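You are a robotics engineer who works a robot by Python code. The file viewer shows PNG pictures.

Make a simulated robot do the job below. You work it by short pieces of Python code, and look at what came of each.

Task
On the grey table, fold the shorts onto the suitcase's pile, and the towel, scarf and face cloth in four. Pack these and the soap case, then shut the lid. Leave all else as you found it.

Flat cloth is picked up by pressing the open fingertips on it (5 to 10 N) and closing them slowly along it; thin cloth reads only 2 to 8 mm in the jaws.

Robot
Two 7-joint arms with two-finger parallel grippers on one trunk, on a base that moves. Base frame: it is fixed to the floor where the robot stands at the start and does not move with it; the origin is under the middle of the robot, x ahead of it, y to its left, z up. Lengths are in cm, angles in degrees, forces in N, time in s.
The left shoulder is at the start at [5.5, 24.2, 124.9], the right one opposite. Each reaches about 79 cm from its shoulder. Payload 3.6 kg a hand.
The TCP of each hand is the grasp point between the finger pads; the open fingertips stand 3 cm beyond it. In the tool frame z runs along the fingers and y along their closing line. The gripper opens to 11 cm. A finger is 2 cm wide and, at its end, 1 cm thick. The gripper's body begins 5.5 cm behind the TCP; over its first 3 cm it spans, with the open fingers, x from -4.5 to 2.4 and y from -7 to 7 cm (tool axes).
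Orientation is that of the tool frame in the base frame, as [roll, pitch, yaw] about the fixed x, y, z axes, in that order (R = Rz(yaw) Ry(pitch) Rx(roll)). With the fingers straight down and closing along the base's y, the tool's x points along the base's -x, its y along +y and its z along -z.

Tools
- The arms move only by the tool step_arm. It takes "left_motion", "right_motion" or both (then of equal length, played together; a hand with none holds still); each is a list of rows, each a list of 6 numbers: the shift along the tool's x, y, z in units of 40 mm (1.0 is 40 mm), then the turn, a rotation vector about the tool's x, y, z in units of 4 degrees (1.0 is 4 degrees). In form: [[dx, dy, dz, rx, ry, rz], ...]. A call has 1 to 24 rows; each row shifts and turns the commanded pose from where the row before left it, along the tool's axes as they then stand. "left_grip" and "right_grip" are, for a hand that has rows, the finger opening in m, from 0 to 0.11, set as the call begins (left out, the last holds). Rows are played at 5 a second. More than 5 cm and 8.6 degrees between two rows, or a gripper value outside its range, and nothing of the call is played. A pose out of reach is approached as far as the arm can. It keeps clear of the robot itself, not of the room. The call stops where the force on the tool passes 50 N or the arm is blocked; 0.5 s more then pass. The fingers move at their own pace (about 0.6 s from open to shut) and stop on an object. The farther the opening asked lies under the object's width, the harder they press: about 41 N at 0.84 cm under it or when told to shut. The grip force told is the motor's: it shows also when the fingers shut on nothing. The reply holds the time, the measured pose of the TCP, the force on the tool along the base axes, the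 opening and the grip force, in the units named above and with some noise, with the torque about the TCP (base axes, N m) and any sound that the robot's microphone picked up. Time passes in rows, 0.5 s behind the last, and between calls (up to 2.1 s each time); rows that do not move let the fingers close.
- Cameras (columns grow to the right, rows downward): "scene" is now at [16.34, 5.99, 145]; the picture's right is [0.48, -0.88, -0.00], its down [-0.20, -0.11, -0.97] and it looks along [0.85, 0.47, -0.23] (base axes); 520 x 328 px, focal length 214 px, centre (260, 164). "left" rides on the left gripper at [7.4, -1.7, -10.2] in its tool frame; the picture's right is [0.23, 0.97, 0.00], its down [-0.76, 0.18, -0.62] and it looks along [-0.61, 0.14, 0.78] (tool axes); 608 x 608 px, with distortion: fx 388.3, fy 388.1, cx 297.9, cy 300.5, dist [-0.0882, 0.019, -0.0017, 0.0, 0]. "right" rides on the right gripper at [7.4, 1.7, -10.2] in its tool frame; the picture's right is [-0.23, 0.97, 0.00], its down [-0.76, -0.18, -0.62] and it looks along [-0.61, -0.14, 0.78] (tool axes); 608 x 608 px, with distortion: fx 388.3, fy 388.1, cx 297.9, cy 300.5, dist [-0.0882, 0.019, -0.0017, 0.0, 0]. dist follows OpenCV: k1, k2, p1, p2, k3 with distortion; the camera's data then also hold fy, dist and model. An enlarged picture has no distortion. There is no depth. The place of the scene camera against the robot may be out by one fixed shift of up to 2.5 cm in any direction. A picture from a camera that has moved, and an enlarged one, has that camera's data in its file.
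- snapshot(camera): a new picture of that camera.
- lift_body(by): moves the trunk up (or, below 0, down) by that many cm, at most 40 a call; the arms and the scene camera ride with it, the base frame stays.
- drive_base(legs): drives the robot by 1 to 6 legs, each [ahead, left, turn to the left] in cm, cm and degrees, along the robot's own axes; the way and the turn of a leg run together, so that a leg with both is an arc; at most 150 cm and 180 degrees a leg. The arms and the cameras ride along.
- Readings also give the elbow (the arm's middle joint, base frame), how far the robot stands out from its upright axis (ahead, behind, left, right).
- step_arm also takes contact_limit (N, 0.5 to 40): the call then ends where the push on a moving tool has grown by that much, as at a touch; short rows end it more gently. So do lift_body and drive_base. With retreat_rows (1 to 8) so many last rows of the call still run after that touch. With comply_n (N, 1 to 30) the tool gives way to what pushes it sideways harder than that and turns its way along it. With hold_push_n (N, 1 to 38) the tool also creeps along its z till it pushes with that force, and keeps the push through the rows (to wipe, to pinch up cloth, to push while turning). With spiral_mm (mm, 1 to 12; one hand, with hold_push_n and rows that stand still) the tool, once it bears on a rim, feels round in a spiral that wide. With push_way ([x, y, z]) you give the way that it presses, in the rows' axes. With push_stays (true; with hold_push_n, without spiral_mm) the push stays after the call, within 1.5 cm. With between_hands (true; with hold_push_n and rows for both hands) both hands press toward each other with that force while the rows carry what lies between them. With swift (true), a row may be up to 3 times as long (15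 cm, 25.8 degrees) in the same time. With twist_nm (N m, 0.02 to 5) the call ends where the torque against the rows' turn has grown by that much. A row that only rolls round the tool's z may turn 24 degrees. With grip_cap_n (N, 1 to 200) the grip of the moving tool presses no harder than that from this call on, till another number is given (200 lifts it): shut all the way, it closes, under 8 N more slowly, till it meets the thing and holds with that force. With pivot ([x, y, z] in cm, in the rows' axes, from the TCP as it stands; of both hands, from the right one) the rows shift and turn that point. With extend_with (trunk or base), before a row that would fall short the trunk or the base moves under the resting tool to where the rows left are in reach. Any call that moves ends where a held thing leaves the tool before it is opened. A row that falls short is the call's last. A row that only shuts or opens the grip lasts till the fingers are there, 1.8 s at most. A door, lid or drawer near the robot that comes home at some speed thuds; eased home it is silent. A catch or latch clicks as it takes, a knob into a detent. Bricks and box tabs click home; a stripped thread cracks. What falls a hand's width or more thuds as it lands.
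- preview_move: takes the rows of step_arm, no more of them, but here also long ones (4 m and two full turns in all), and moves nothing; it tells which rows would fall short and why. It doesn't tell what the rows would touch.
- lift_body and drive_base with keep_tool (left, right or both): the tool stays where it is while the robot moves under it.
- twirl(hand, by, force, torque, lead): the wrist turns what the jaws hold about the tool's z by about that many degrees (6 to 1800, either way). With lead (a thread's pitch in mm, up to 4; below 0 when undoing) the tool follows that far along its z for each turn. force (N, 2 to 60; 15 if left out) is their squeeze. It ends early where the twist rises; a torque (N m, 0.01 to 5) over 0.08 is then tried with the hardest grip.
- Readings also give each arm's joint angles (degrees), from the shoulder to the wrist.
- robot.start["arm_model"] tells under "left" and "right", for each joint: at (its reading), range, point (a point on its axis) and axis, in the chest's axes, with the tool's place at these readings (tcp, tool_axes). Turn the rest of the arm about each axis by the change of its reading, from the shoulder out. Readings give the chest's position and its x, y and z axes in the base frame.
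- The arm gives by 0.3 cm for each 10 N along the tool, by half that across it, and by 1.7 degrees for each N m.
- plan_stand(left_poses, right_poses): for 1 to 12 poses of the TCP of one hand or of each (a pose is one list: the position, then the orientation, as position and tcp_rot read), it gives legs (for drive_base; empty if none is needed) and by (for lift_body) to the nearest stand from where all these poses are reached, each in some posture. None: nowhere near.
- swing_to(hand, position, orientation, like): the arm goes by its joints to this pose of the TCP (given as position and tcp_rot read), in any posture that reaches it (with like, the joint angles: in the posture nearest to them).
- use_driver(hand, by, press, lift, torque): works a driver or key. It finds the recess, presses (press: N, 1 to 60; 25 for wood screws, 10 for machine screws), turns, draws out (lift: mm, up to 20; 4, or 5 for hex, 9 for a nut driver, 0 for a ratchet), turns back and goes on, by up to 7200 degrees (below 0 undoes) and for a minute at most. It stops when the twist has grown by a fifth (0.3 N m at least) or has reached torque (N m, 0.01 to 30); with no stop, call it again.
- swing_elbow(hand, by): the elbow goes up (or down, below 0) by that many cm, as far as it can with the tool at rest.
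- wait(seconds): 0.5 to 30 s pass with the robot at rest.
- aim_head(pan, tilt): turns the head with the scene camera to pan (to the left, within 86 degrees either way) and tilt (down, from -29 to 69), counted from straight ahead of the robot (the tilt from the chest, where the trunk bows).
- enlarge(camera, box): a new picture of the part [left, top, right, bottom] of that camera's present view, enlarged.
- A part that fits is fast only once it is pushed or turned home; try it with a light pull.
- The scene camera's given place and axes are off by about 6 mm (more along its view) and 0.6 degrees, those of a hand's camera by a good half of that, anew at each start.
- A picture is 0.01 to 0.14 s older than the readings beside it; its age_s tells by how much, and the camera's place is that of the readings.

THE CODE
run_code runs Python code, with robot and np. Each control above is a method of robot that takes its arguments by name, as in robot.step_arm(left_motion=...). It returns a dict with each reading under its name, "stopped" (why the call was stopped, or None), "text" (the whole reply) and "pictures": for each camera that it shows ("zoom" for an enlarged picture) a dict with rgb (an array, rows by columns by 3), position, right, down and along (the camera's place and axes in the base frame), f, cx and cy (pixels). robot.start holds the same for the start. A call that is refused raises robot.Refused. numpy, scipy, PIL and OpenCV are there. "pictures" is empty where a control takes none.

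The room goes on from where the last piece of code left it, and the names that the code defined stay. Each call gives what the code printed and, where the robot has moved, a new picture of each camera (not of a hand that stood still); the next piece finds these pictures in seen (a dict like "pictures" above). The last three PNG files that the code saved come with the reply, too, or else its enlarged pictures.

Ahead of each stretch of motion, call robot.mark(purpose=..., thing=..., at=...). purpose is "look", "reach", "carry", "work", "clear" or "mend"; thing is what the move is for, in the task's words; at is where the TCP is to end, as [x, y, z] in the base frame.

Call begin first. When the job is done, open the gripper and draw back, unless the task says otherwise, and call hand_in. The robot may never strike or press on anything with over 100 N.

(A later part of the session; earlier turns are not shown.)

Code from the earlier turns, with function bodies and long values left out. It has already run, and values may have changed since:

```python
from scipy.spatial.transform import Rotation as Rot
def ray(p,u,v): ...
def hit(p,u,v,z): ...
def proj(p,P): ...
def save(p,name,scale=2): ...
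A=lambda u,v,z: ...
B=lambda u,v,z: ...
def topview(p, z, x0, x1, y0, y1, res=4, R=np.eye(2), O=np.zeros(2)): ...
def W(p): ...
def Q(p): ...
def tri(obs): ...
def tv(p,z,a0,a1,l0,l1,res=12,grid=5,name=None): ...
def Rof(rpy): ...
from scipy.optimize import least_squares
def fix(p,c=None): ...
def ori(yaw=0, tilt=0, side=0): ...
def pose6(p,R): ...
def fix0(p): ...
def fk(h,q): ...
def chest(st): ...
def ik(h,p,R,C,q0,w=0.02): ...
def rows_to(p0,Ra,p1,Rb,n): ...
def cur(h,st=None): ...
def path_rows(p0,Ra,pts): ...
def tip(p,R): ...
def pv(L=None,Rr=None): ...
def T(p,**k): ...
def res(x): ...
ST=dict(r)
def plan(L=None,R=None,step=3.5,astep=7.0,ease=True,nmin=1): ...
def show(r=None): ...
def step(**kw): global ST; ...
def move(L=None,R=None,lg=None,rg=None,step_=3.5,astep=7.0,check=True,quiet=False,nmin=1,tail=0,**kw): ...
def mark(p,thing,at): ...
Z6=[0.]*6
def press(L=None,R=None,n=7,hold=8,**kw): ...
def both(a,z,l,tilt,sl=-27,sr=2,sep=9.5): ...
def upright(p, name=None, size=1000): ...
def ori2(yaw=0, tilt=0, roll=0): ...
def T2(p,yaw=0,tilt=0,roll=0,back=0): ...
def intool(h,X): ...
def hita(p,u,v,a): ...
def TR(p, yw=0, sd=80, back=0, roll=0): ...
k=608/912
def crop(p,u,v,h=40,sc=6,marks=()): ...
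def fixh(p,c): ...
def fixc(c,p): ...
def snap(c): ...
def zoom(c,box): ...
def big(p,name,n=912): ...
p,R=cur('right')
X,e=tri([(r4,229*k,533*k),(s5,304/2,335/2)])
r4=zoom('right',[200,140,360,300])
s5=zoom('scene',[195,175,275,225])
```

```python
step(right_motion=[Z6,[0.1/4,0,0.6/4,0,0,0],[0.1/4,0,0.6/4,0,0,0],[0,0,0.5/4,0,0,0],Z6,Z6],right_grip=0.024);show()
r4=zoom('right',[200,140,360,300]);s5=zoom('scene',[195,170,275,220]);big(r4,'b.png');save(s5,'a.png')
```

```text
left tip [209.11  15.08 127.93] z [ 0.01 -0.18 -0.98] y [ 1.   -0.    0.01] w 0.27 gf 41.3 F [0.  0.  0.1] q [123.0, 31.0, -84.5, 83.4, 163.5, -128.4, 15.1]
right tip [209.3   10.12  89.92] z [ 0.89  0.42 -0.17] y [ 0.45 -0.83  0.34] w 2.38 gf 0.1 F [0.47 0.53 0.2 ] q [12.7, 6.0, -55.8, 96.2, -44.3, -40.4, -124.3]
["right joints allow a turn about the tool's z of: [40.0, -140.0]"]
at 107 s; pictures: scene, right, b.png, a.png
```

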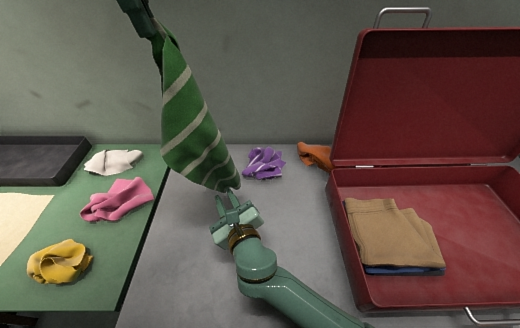

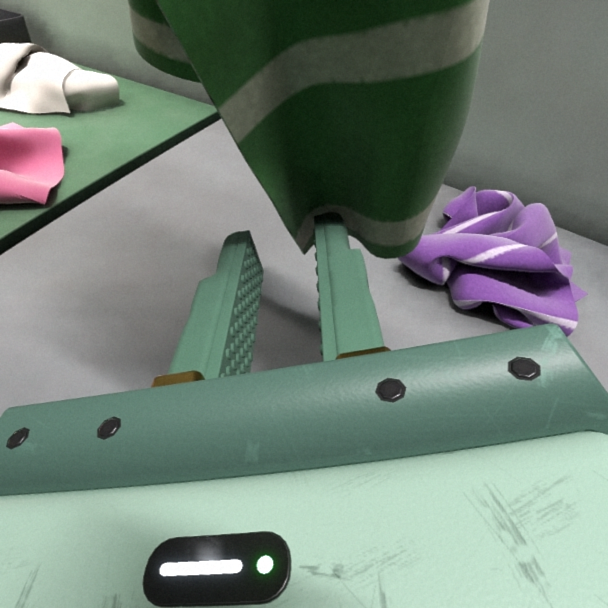

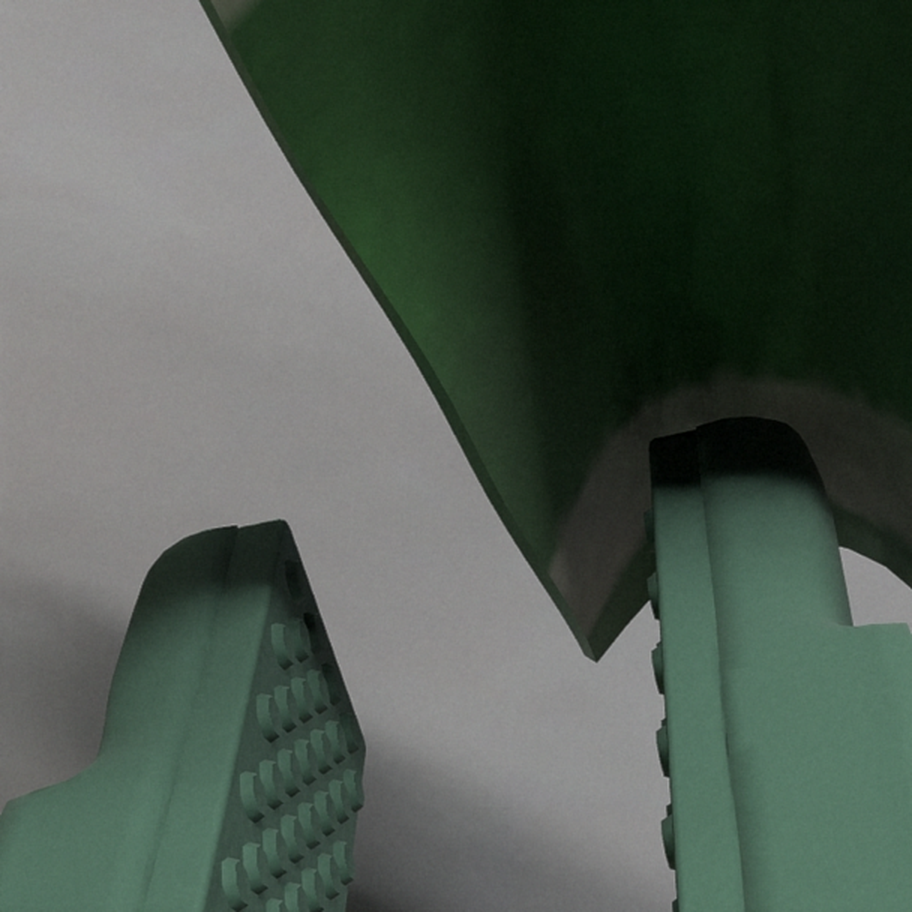

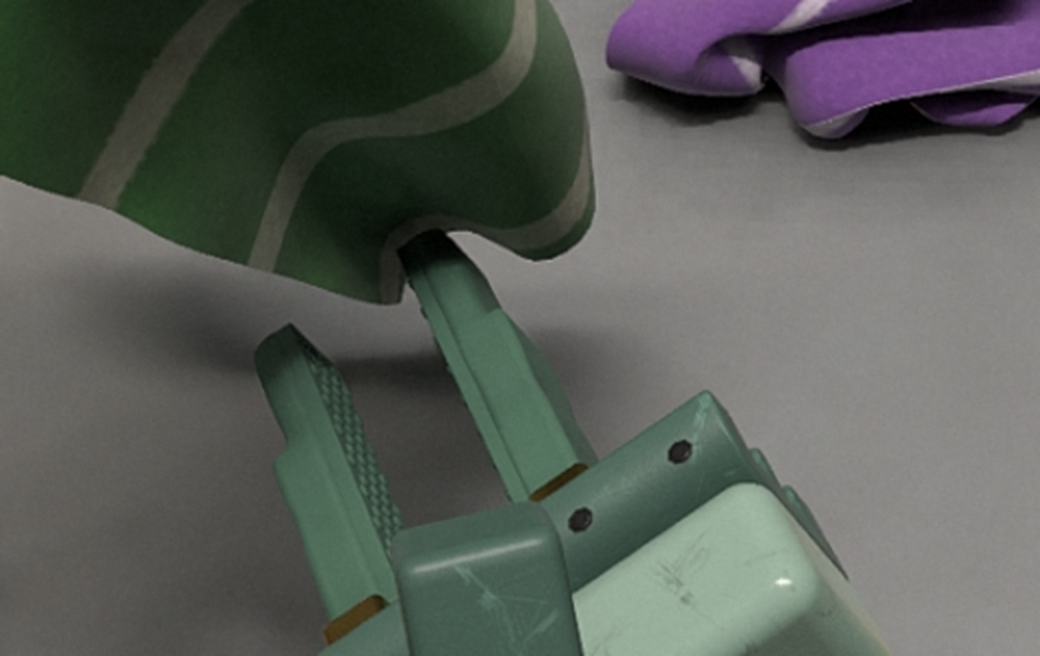

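```python
step(right_motion=[[0.5/4,0,0.1/4,0,0,0],[0.5/4,0,0.2/4,0,0,0],Z6])
r4=zoom('right',[200,140,360,300]);big(r4,'c.png',700)
mark('work','towel',cur('right')[0])
step(right_motion=[Z6]*2,right_grip=0,grip_cap_n=40);show()
r4=zoom('right',[200,140,360,300]);s5=zoom('scene',[195,170,275,220]);big(r4,'b.png',700);save(s5,'a.png')
```

```text
left tip [209.12  15.09 127.92] z [ 0.01 -0.18 -0.98] y [ 1.   -0.    0.01] w 0.27 gf 40.9 F [ 0.17 -0.11  0.1 ] q [123.0, 31.0, -84.5, 83.4, 163.5, -128.4, 15.1]
right tip [209.57  10.63  90.8 ] z [ 0.89  0.42 -0.17] y [ 0.45 -0.83  0.34] w 0.17 gf 40.9 F [ 0.41  0.45 -0.3 ] q [13.6, 5.3, -56.0, 96.8, -41.9, -41.7, -126.1]
["right joints allow a turn about the tool's z of: [40.0, -140.0]"]
at 110 s; pictures: scene, right, c.png, b.png, a.png
```

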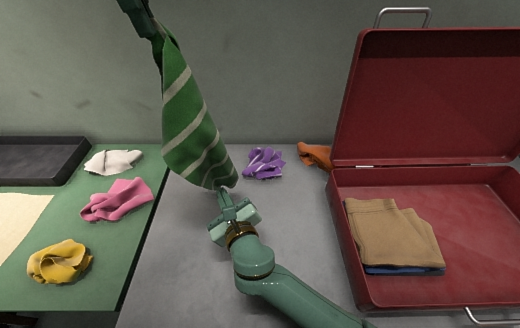

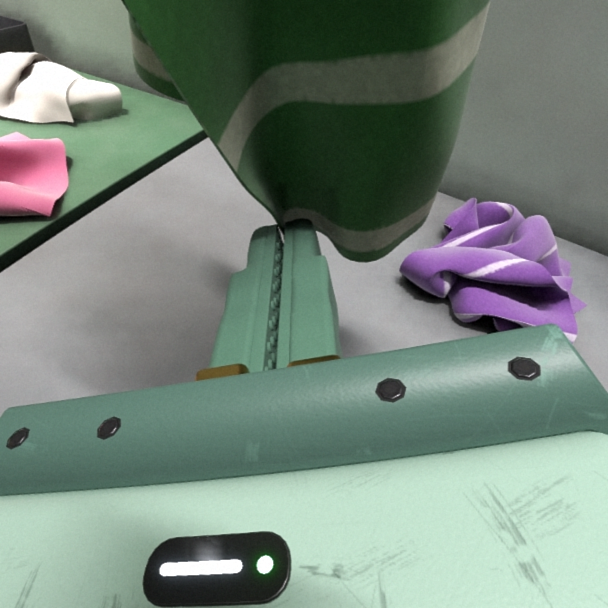

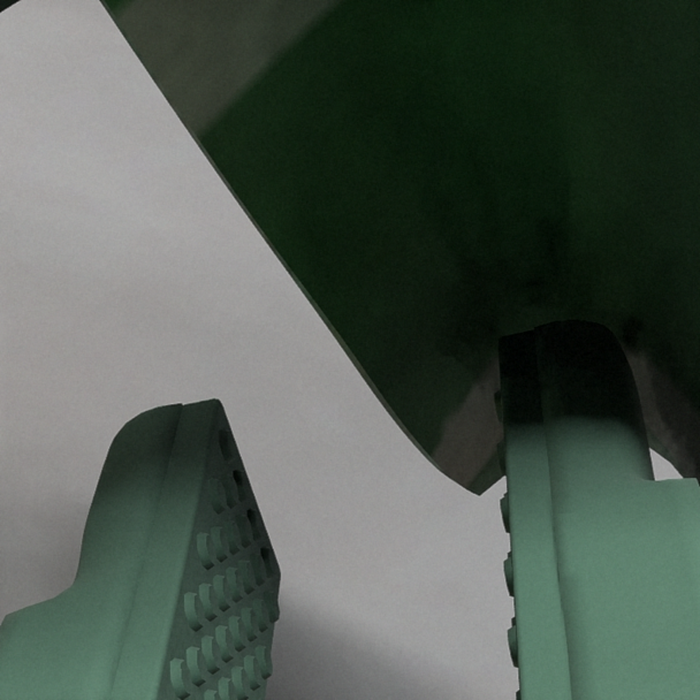

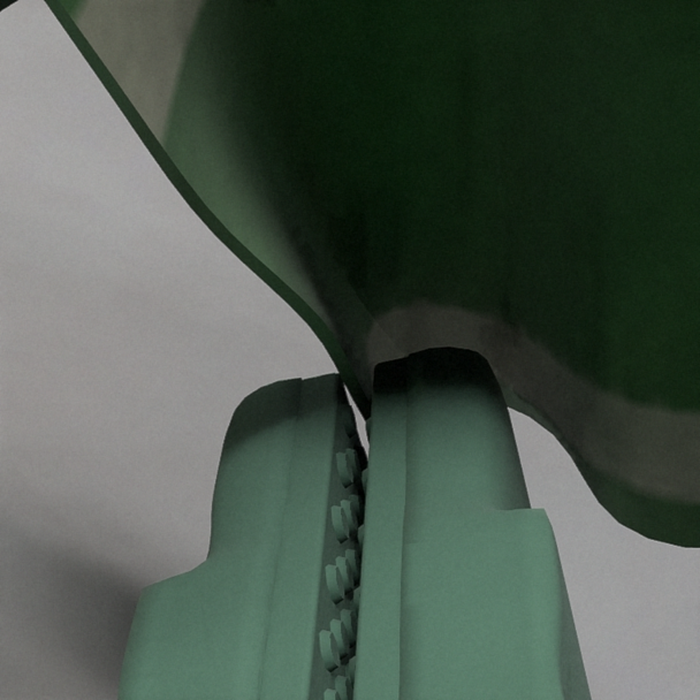

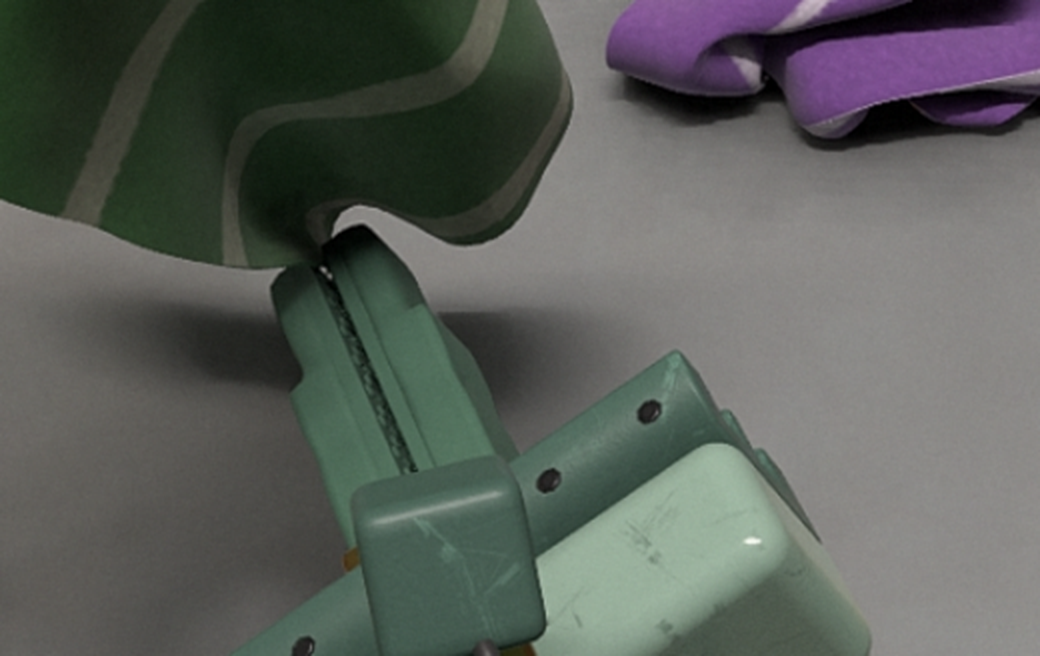

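```python
def TL(p,yw=0,sd=80,back=0,roll=0):
    # left hand pointing right (-l), camera up; yw>0 turns it to point ahead
    Rz=Rot.from_euler('z',yw,degrees=True).as_matrix()@ori(yaw=90,side=-sd)@Rot.from_euler('z',roll,degrees=True).as_matrix()
    return (tip(np.array(p,float)-back*Rz[:,2],Rz),Rz)
for mid,fin in [(TR((209,3,102),-30,70,roll=-10),TR((209,-3,127),0,30)),(TR((209,3,102),-10,80),TR((209,-3,127),0,45)),(TR((209,3,102),-45,50),TR((209,-3,127),0,15)),(TR((209,3,102),-20,70),TR((209,-3,127),-20,60))]:
    L=[T((209,20,121),yaw=-90,side=-20),T((209,24,104),yaw=-90,side=-45)]
    print(pv(L,[mid,fin])[:330])
```

```text
every row is in reach
every row is in reach
every row is in reach
every row is in reach
at 111 s; pictures: scene
```

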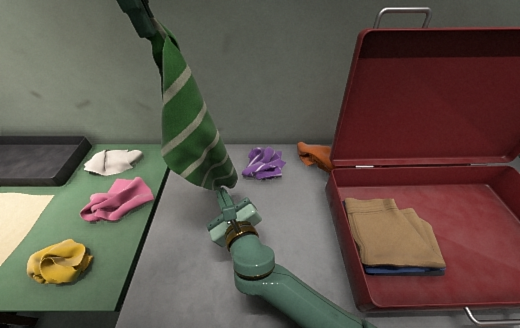

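```python
mark('work','towel',(209,-4,131))
move(L=[T((209,20,121),yaw=-90,side=-25),T((209,22,106),yaw=-90,side=-55)],R=[TR((209,3,103),-30,68,roll=-10),TR((209,-2,129),0,25)],step_=2.8,astep=6)
```

```text
left tip [208.79  22.05 106.01] z [-0.   -0.82 -0.58] y [ 1. -0. -0.] w 0.27 gf 41.1 F [ 0.17 -0.11  0.1 ] q [66.8, 62.6, -63.0, 97.9, 149.0, -78.3, -45.7]
right tip [208.96  -2.1  129.03] z [ 0.    0.43 -0.9 ] y [1. 0. 0.] w 0.17 gf 41.0 F [ 0.19  0.47 -0.4 ] q [110.9, 24.3, -66.6, 82.8, 153.4, -120.3, -160.7]
["left joints allow a turn about the tool's z of: [190.0, -230.0]", "right joints allow a turn about the tool's z of: [350.0, -40.0]"]
at 115 s; pictures: scene, right, left
```

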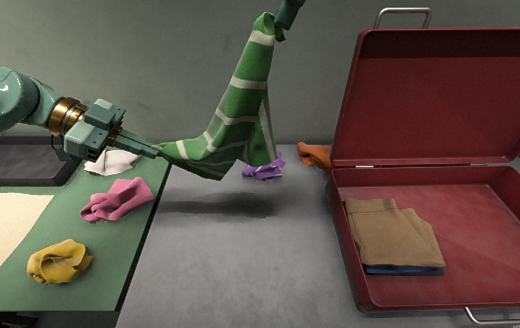

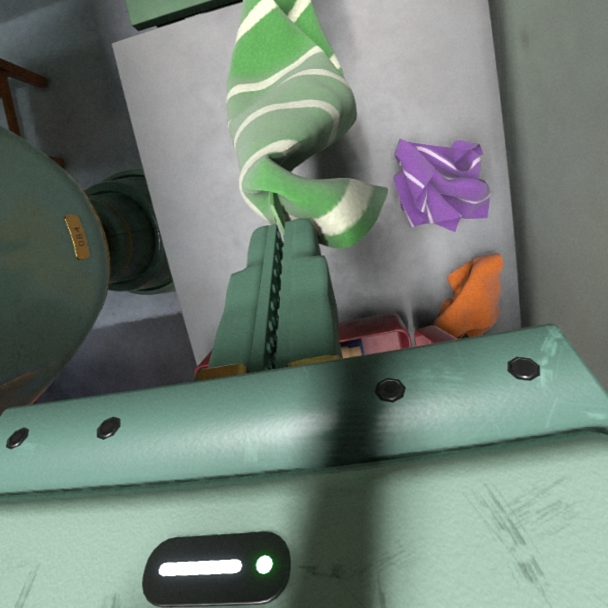

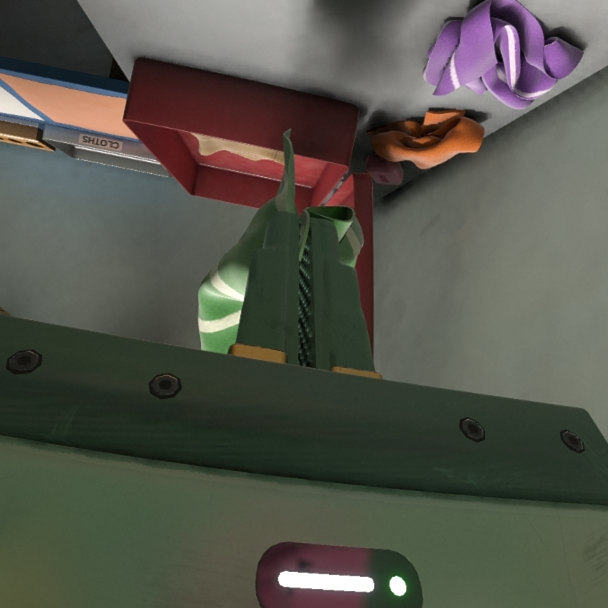

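```python
SO1=zoom('left',[330,90,450,210]);so1=upright(SO1,'a.png',900)
mark('work','towel',(209,27,98))
step(left_motion=[Z6]*2,left_grip=0.04)
move(L=[T((209,24,97),yaw=-90,side=-72)],quiet=True)
robot.wait(seconds=2)
s2=zoom('scene',[170,0,370,200]);save(s2,'b.png')
```

```text
at 122 s; pictures: scene, left, a.png, b.png
```

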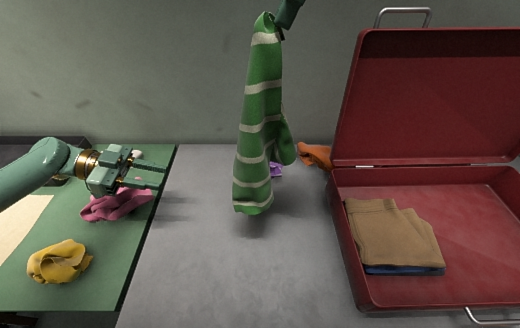

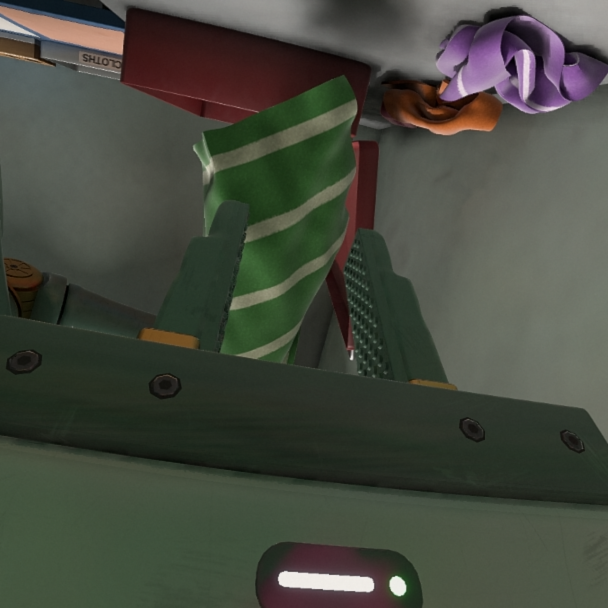

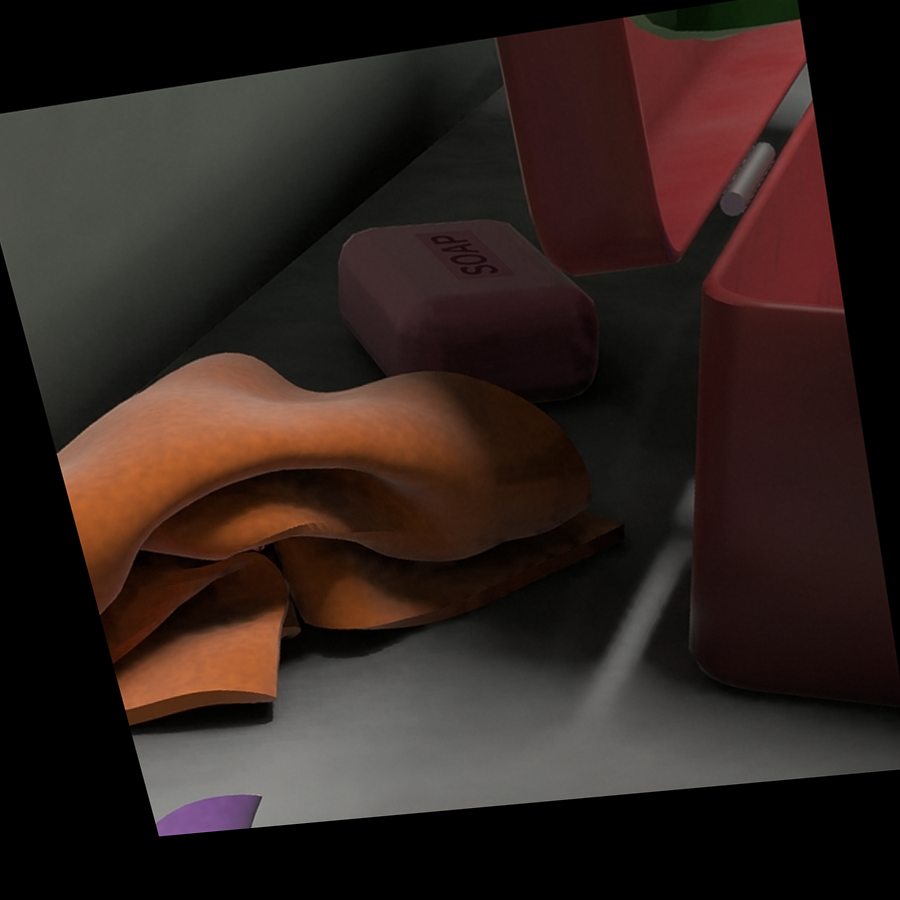

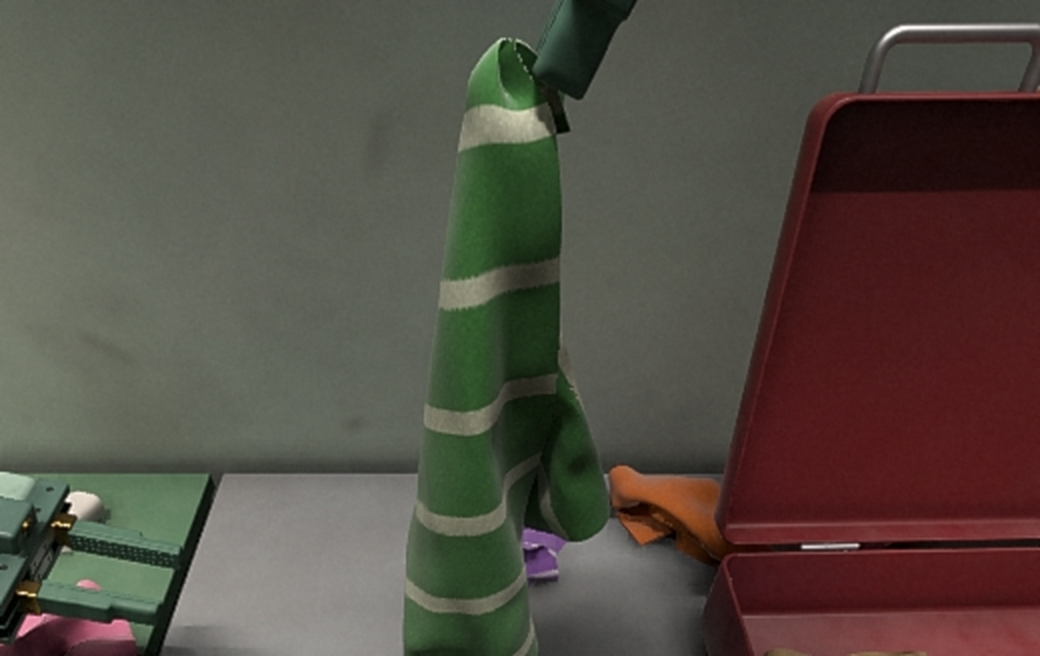

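```python
s4=zoom('scene',[205,130,335,225]);save(s4,'a.png')
l4=zoom('left',[120,50,420,350]);l4u=upright(l4,'b.png',900)
r4=zoom('right',[170,20,410,260]);big(r4,'c.png')
```

```text
at 124 s; pictures: a.png, b.png, c.png
```

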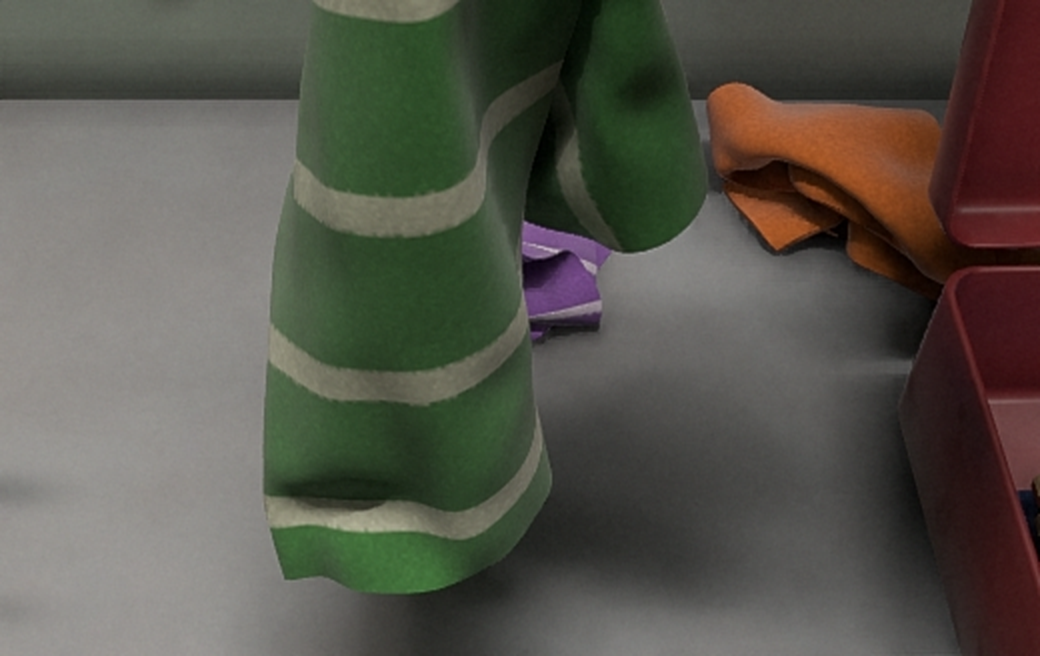

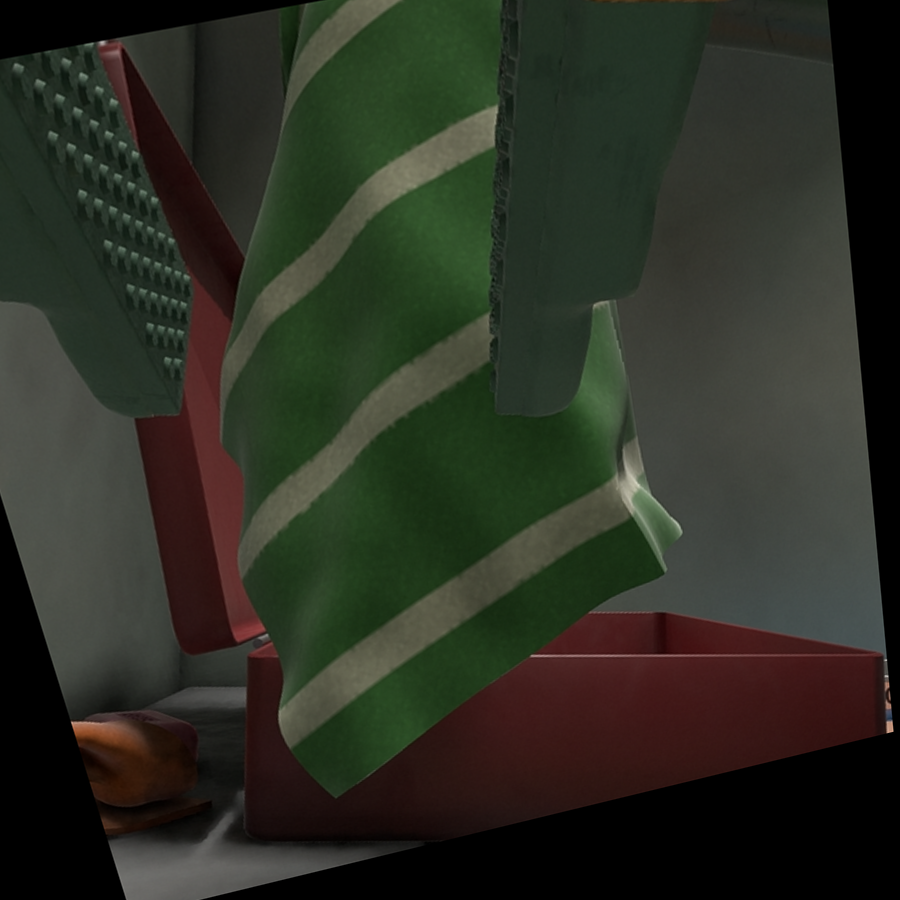

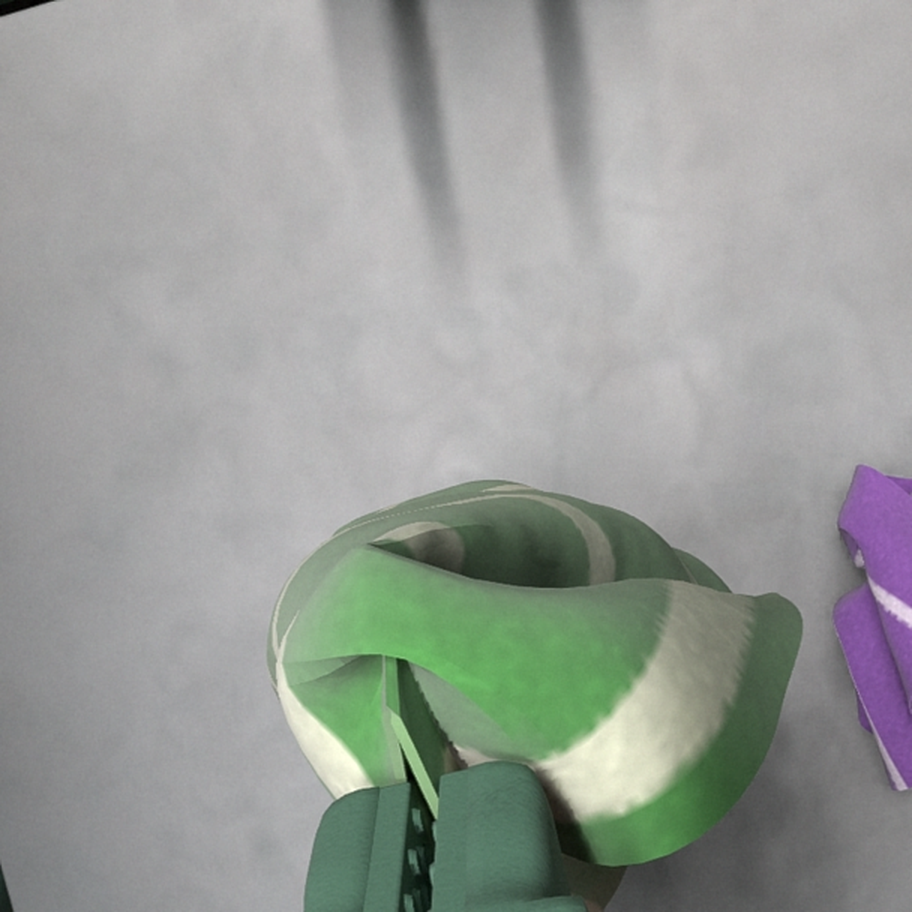

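```python
for sd in(-55,-45,-35):
    w=[T((207,-4,129),yaw=-90,side=-10),T((206,-6,128),yaw=-90,side=sd)]
    t=pv(None,w);print(sd,t[:300])
    if 'every row' in t:break
```

```text
-55 right hand would fall short: row 1, 2 (row 1: joint 5 at its end (1 is at the shoulder); short by 1.2 cm and 18.0 degrees; another posture of the arm reaches the last pose; with extend_with the robot looks for a place from which the rows are in reach)
-45 right hand would fall short: row 1, 2 (row 1: joint 5 at its end (1 is at the shoulder); short by 1.2 cm and 18.0 degrees; another posture of the arm reaches the last pose; with extend_with the robot looks for a place from which the rows are in reach)
-35 right hand would fall short: row 1, 2 (row 1: joint 5 at its end (1 is at the shoulder); short by 1.2 cm and 18.0 degrees; another posture of the arm reaches the last pose; with extend_with the robot looks for a place from which the rows are in reach)
at 124 s; pictures: scene
```

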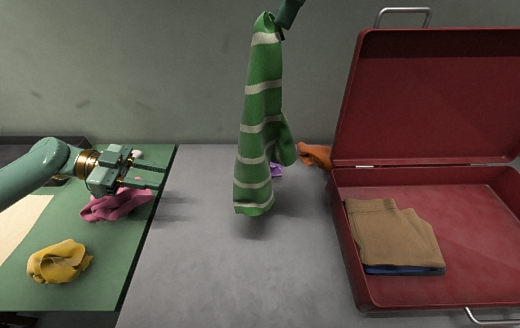

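```python
C=chest(ST);print(C[0])
def iks(h,pose,seeds,C=None):
    C=chest(ST) if C is None else C
    return [(lambda s:(s[0].round(0).astype(int).tolist(),round(s[1],1)))(ik(h,pose[0],pose[1],C,np.array(q,float))) for q in seeds]
qA=[100,50,-90,90,-120,90,-60];qB=ST['right_joint angles']
for nm,ps in dict(now=cur('right'),vert=T((207,-4,129),yaw=-90),lean=T((206,-6,128),yaw=-90,side=-45),spread=T((205,-14,110),yaw=-90,side=15),low=T((207,-14,92),yaw=-90,side=15,tilt=-20),rel=T((196,-14,83),yaw=-90,side=15,tilt=30)).items():
    print(nm,iks('right',ps,[qA,qB]))
print(Q(ST['right_elbow']),ST['left_joint angles'])
```

```text
[165.72   2.16 124.96]
now [([117, 26, -76, 83, -98, 112, -61], np.float64(0.0)), ([111, 24, -67, 83, 153, -120, -161], np.float64(0.0))]
vert [([131, 16, -93, 77, -105, 131, -73], np.float64(0.0)), ([126, 18, -86, 82, 161, -129, -155], np.float64(2.6))]
lean [([147, -13, -130, 68, -111, 150, -102], np.float64(0.0)), ([146, -3, -124, 85, 161, -127, -167], np.float64(8.2))]
spread [([102, 50, -86, 113, -107, 100, -57], np.float64(0.0)), ([88, 48, -69, 113, 136, -114, -167], np.float64(0.0))]
low [([83, 37, -94, 84, -104, 97, -79], np.float64(0.0)), ([51, 25, -41, 84, 132, -149, -169], np.float64(0.0))]
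rel [([21, 60, -56, 128, -161, 61, -42], np.float64(6.9)), ([50, 56, -99, 133, 26, -75, -147], np.float64(0.0))]
[195.83 -32.39 133.8 ] [42.8, 54.3, -48.5, 79.2, 162.3, -85.0, -69.7]
at 124 s; pictures: none, as the robot has not moved
```

```python
tg=T((206,-6,128),yaw=-90,side=-40)
q1,e,_=ik('right',tg[0],tg[1],C,np.array([135,5,-110,70,-108,145,-90.]));print(q1,e)
q0=np.array(ST['right_joint angles'])
for s_ in np.linspace(0,1,11):
    t,Rt,pts,_=fk('right',q0+(q1-q0)*s_);Rw=C[1]@Rt;print(round(s_,1),C[1]@t+C[0]+3*Rw[:,2],Rw[:,2],Rw[:,0])
```

```text
[ 145.26   -8.69 -124.43   69.09 -113.6   150.24  -99.32] 0.0005819915096544552
0.0 [208.91  -2.13 129.02] [ 0.    0.42 -0.91] [-0.    0.91  0.42]
0.1 [216.1    3.18 131.36] [ 0.34  0.52 -0.78] [0.25 0.75 0.61]
0.2 [222.29   7.72 137.29] [ 0.64  0.59 -0.49] [0.17 0.52 0.84]
0.3 [223.52  12.7  145.14] [ 0.72  0.69 -0.11] [-0.16  0.32  0.94]
0.4 [218.54  18.67 150.22] [0.51 0.85 0.15] [-0.5   0.16  0.85]
0.5 [210.19  23.82 148.32] [0.15 0.99 0.09] [-0.71  0.05  0.7 ]
0.6 [203.44  24.84 139.66] [-0.14  0.95 -0.28] [-0.8   0.05  0.6 ]
0.7 [201.5   19.79 129.35] [-0.22  0.65 -0.72] [-0.84  0.25  0.48]
0.8 [203.45  10.25 123.41] [-0.12  0.17 -0.98] [-0.8   0.57  0.2 ]
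0.9 [205.75   0.44 123.94] [-0.01 -0.32 -0.95] [-0.53  0.8  -0.26]
1.0 [206.  -6. 128.] [ 0.   -0.64 -0.77] [-0.    0.77 -0.64]
at 124 s; pictures: none, as the robot has not moved
```

```python
mark('mend','towel',tg[0])
P6=pose6(*tg)
r=robot.swing_to(hand='right',position=P6[:3],orientation=P6[3:],like=[float(x) for x in q1]);ST=dict(r);show()
robot.wait(seconds=2)
s2=zoom('scene',[200,0,400,220]);save(s2,'b.png')
```

```text
Traceback (most recent call last):
  File "code74", line 4, in <module>
    r=robot.swing_to(hand='right',position=P6[:3],orientation=P6[3:],like=[float(x) for x in q1]);ST=dict(r);show()
Refused: it found no way there; nothing moved
at 124 s; pictures: scene
```

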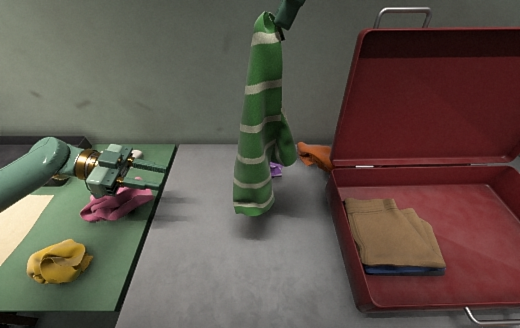

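```python
def wrist_path(h,knots,tip0,tip1,q7t=None,n=60):
    C=chest(ST);q=np.array(ST[h+'_joint angles'],float);out=[];qs=[]
    kn=np.array(knots,float);d=np.r_[0,np.cumsum(np.linalg.norm(np.diff(kn,axis=0)*[0.5,1],axis=1))];d/=d[-1]
    Rp=cur(h)[1]
    for s_ in np.linspace(0,1,n+1)[1:]:
        q5,q6=np.interp(s_,d,kn[:,0]),np.interp(s_,d,kn[:,1]);tp=np.array(tip0)*(1-s_)+np.array(tip1)*s_
        def f(x):
            qq=np.r_[x[:4],q5,q6,x[4]];t,Rt,_,_=fk(h,qq);Rw=C[1]@Rt
            return np.r_[C[1]@t+C[0]+3*Rw[:,2]-tp,0.02*(x[:4]-q[:4]),0.05*np.degrees(Rot.from_matrix(Rp.T@Rw).as_rotvec())[2]]
        x=least_squares(f,np.r_[q[:4],q[6]]).x;q=np.r_[x[:4],q5,q6,x[4]];t,Rt,_,_=fk(h,q);Rp=C[1]@Rt
        out.append((tip(tp,Rp),Rp));qs.append(q)
    return out,np.array(qs)
wpth,qs=wrist_path('right',[(153,-120),(120,-60),(90,-18),(80,18),(10,28),(-60,40),(-88,85)],(209,-2,129),(207,-4,129))
for w,q in list(zip(wpth,qs))[3::4]:print(q.round(0),w[1][:,2],w[1][:,0])
print(sum(np.degrees(Rot.from_matrix(a[1].T@b[1]).magnitude()) for a,b in zip(wpth,wpth[1:])))
print(pv(None,wpth[2::3]+[T((207,-4,129),yaw=-90),T((206,-6,128),yaw=-90,side=-40)]))
```

```text
[ 111.   32.  -68.   93.  144. -103. -167.] [ 0.12  0.54 -0.84] [-0.01  0.84  0.54]
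[ 110.   39.  -70.  103.  134.  -86. -172.] [ 0.22  0.64 -0.74] [-0.03  0.76  0.65]
[ 108.   46.  -72.  112.  125.  -69. -176.] [ 0.31  0.73 -0.61] [-0.07  0.65  0.75]
[ 106.   52.  -74.  119.  115.  -52. -178.] [ 0.38  0.8  -0.46] [-0.13  0.53  0.84]
[ 104.   57.  -78.  125.  103.  -36. -180.] [ 0.42  0.86 -0.29] [-0.19  0.4   0.89]
[ 101.   60.  -81.  128.   91.  -19. -182.] [ 0.43  0.89 -0.13] [-0.26  0.26  0.93]
[  97.   62.  -85.  128.   86.   -2. -191.] [0.4  0.91 0.05] [-0.34  0.1   0.94]
[  93.   61.  -89.  127.   81.   15. -200.] [0.38 0.9  0.23] [-0.41 -0.06  0.91]
[  93.   60.  -90.  123.   51.   22. -175.] [0.29 0.92 0.26] [-0.43 -0.12  0.89]
[  94.   60.  -88.  118.   17.   27. -142.] [0.18 0.97 0.18] [-0.42 -0.09  0.9 ]
[  98.   59.  -85.  114.  -16.   32. -109.] [ 0.12  0.99 -0.  ] [-0.4   0.05  0.91]
[102.  58. -80. 115. -49.  38. -75.] [ 0.17  0.96 -0.22] [-0.37  0.27  0.89]
[105.  55. -76. 114. -67.  51. -62.] [ 0.19  0.9  -0.4 ] [-0.34  0.45  0.83]
[108.  50. -73. 109. -78.  68. -60.] [ 0.16  0.8  -0.57] [-0.3   0.59  0.75]
[110.  44. -70. 105. -88.  85. -60.] [ 0.15  0.68 -0.72] [-0.28  0.73  0.63]
152.52447305311813
right hand would fall short: row 10, 11, 12, 13, 14, 21, 22 (row 10: joint 2, 7 at its end (1 is at the shoulder); short by 0.5 cm and 9.0 degrees; another posture of the arm reaches the last pose; with extend_with the robot looks for a place from which the rows are in reach)
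at 124 s; pictures: scene
```

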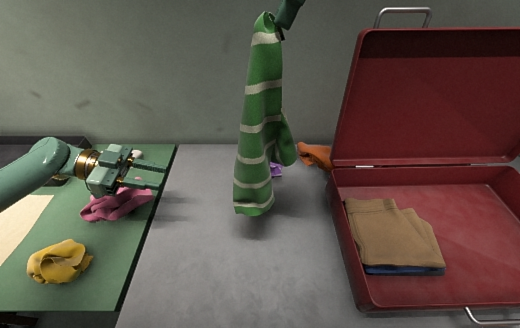

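```python
def wrist_path(h,knots,tip0,tip1,n=60):
    C=chest(ST);q=np.array(ST[h+'_joint angles'],float);out=[];qs=[]
    kn=np.array(knots,float);d=np.r_[0,np.cumsum(np.linalg.norm(np.diff(kn,axis=0)*[0.4,1,0],axis=1))];d/=d[-1]
    for s_ in np.linspace(0,1,n+1)[1:]:
        w=[np.interp(s_,d,kn[:,i]) for i in range(3)];tp=np.array(tip0)*(1-s_)+np.array(tip1)*s_
        def f(x):
            t,Rt,_,_=fk(h,np.r_[x,w]);Rw=C[1]@Rt
            return np.r_[C[1]@t+C[0]+3*Rw[:,2]-tp,0.02*(x-q[:4])]
        x=least_squares(f,q[:4]).x;q=np.r_[x,w];t,Rt,_,_=fk(h,q);Rp=C[1]@Rt
        out.append((tip(tp,Rp),Rp));qs.append(q)
    return out,np.array(qs)
for kn in ([(153,-120,-161),(120,-60,-150),(80,-22,-128),(60,22,-130),(0,32,-92),(-60,48,-55),(-88,85,-55)],
           [(153,-120,-161),(110,-60,-145),(50,-28,-110),(20,0,-95),(10,28,-100),(-55,48,-58),(-88,85,-55)],
           [(153,-120,-161),(100,-65,-140),(20,-35,-85),(-20,-20,-55),(-30,25,-68),(-65,50,-55),(-88,85,-55)]):
    wpth,qs=wrist_path('right',kn,(209,-2,129),(207,-4,129))
    print(sum(np.degrees(Rot.from_matrix(a[1].T@b[1]).magnitude()) for a,b in zip(wpth,wpth[1:])))
    print(pv(None,wpth[2::3]+[T((207,-4,129),yaw=-90),T((206,-6,128),yaw=-90,side=-40)]))
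```

```text
186.413158126223
right hand would fall short: row 21, 22 (row 21: joint 5 at its end (1 is at the shoulder); short by 0.3 cm and 6.0 degrees; another posture of the arm reaches the last pose; with extend_with the robot looks for a place from which the rows are in reach)
166.0752296369104
right hand would fall short: row 21, 22 (row 21: joint 5 at its end (1 is at the shoulder); short by 0.3 cm and 7.0 degrees; another posture of the arm reaches the last pose; with extend_with the robot looks for a place from which the rows are in reach)
165.3705088473546
every row is in reach
at 124 s; pictures: scene
```

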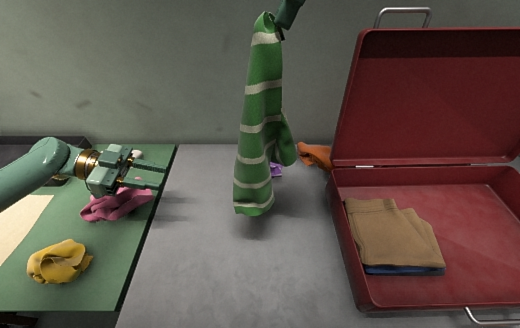

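```python
mark('mend','towel',tg[0])
r=move(R=wpth[2::3],astep=7.6)
if r and r['right_joint angles'][5]>0:
    move(R=[T((207,-4,129),yaw=-90),T((206,-6,128),yaw=-90,side=-40)],astep=7)
    robot.wait(seconds=1.5)
s2=zoom('scene',[200,0,400,220]);save(s2,'b.png')
```

```text
left tip [209.03  23.93  97.09] z [-0.   -0.95 -0.31] y [ 1.  0. -0.] w 3.94 gf 0.0 F [ 0.17 -0.11  0.3 ] q [42.8, 54.3, -48.5, 79.4, 162.2, -84.8, -69.8]
right tip [207.08  -4.12 128.99] z [ 0.15  0.68 -0.72] y [0.97 0.04 0.24] w 0.17 gf 41.5 F [ 0.25  0.19 -0.6 ] q [159.0, 33.6, -137.7, 104.6, -23.7, 52.7, -84.1]
["right joints allow a turn about the tool's z of: [260.0, -110.0]"]
left tip [209.02  23.96  97.08] z [-0.   -0.95 -0.31] y [ 1. -0. -0.] w 3.94 gf 0.0 F [ 0.08 -0.06  0.3 ] q [42.7, 54.2, -48.6, 79.2, 162.2, -84.9, -69.9]
right tip [205.97  -5.9  128.02] z [ 0.   -0.65 -0.76] y [ 1. -0.  0.] w 0.17 gf 41.6 F [-0.28  0.66  0.3 ] q [149.2, -11.8, -131.2, 69.1, -100.9, 141.6, -96.0]
["right joints allow a turn about the tool's z of: [280.0, -70.0]"]
at 136 s; pictures: scene, right, b.png
```

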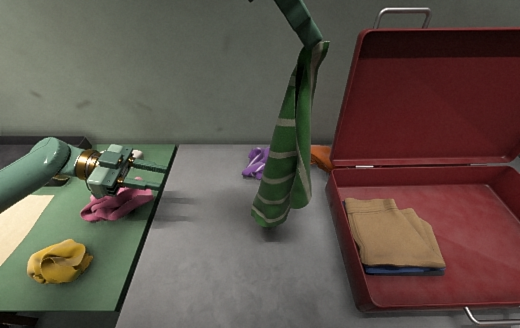

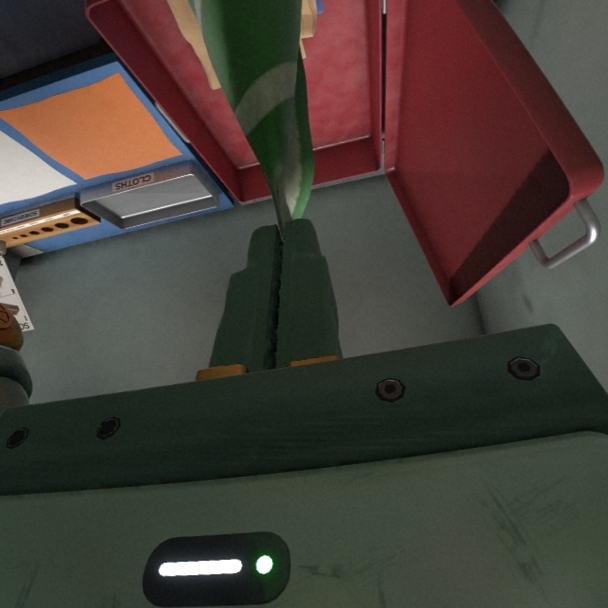

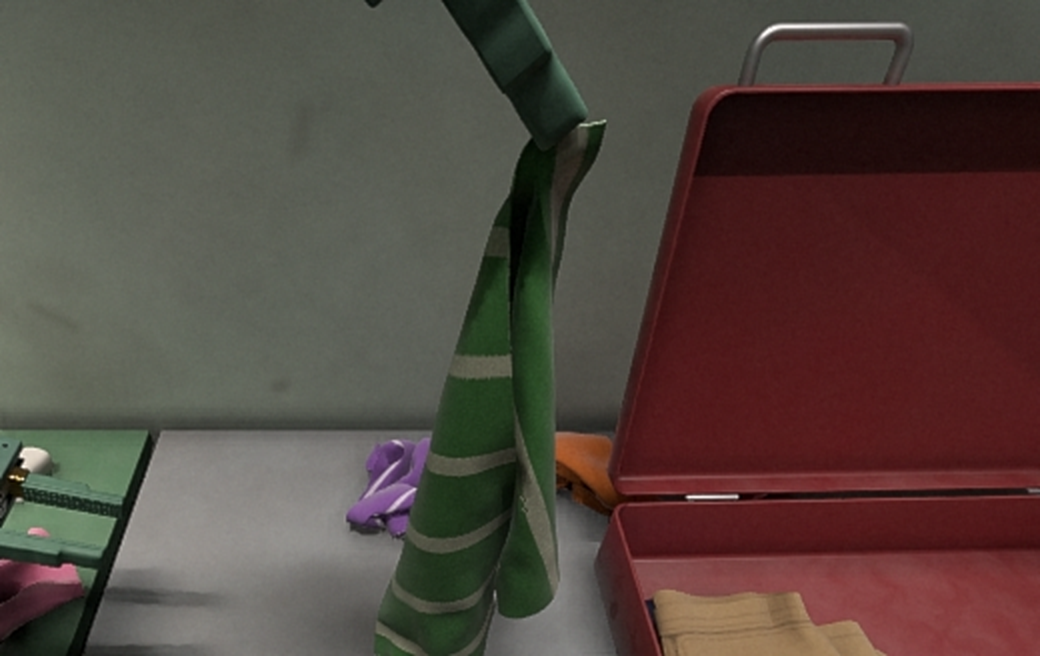

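```python
s4=zoom('scene',[220,160,340,240]);save(s4,'a.png')
l4=zoom('left',[170,40,430,300]);l4u=upright(l4,'b.png',900)
```

```text
at 138 s; pictures: a.png, b.png
```

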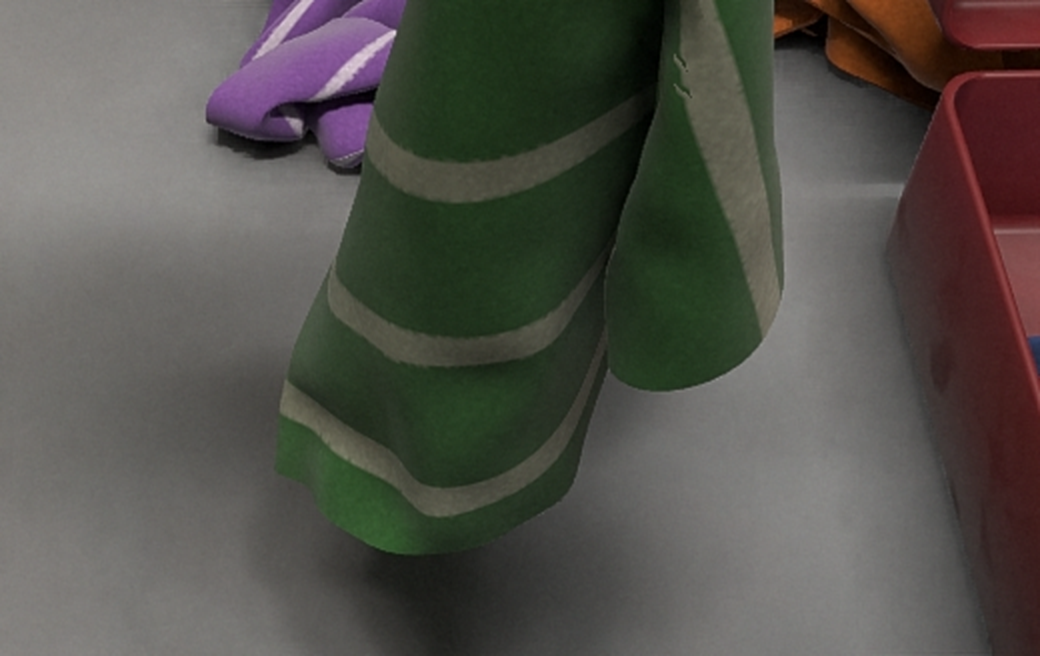

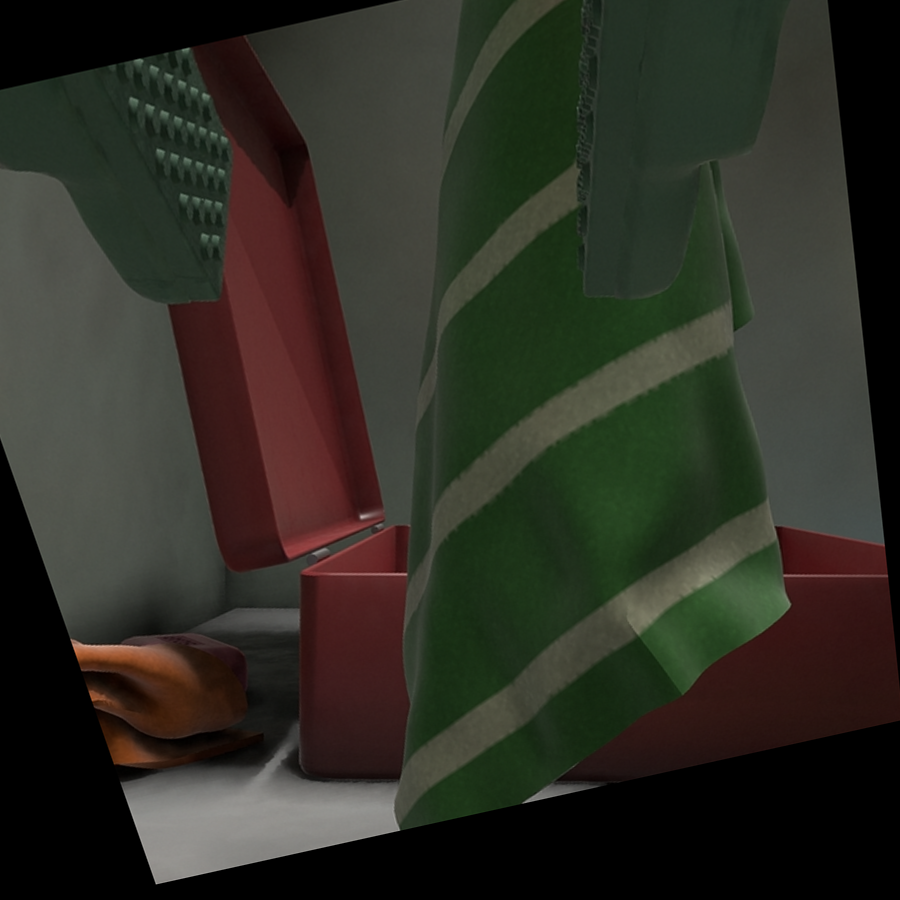

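```python
w=[T2((206,-4,128.5),-135,25),T2((206,-2,129),-180,15),T2((207,-1,129),-225,25),T2((208,0,129),-265,35)]
print([x[1][:,2] for x in w],[x[1][:,0] for x in w],T2((0,0,0),-90,40)[1]-cur('right')[1])
mark('work','towel',w[-1][0])
if move(R=w,astep=7):
    robot.wait(seconds=2.5)
s4=zoom('scene',[180,110,340,240]);save(s4,'a.png')
l4=zoom('left',[150,30,450,330]);l4u=upright(l4,'b.png',900)
```

```text
[array([-0.3 , -0.3 , -0.91]), array([-0.26, -0.  , -0.97]), array([-0.3 ,  0.3 , -0.91]), array([-0.05,  0.57, -0.82])] [array([ 0.64,  0.64, -0.42]), array([ 0.97,  0.  , -0.26]), array([ 0.64, -0.64, -0.42]), array([ 0.07, -0.82, -0.57])] [[-0.  0. -0.]
 [ 0.  0.  0.]
 [ 0. -0. -0.]]
left tip [209.02  23.95  97.09] z [-0.   -0.95 -0.31] y [ 1.  0. -0.] w 3.94 gf 0.1 F [-0.17  0.11  0.1 ] q [42.8, 54.2, -48.5, 79.3, 162.2, -84.8, -69.8]
right tip [208.02  -0.02 129.04] z [-0.05  0.57 -0.82] y [-1.   -0.09  0.  ] w 0.17 gf 40.4 F [ 0.53  0.25 -0.5 ] q [129.7, 29.3, -98.8, 85.8, -64.2, 86.4, 115.5]
["right joints allow a turn about the tool's z of: [60.0, -290.0]"]
at 147 s; pictures: scene, right, a.png, b.png
```

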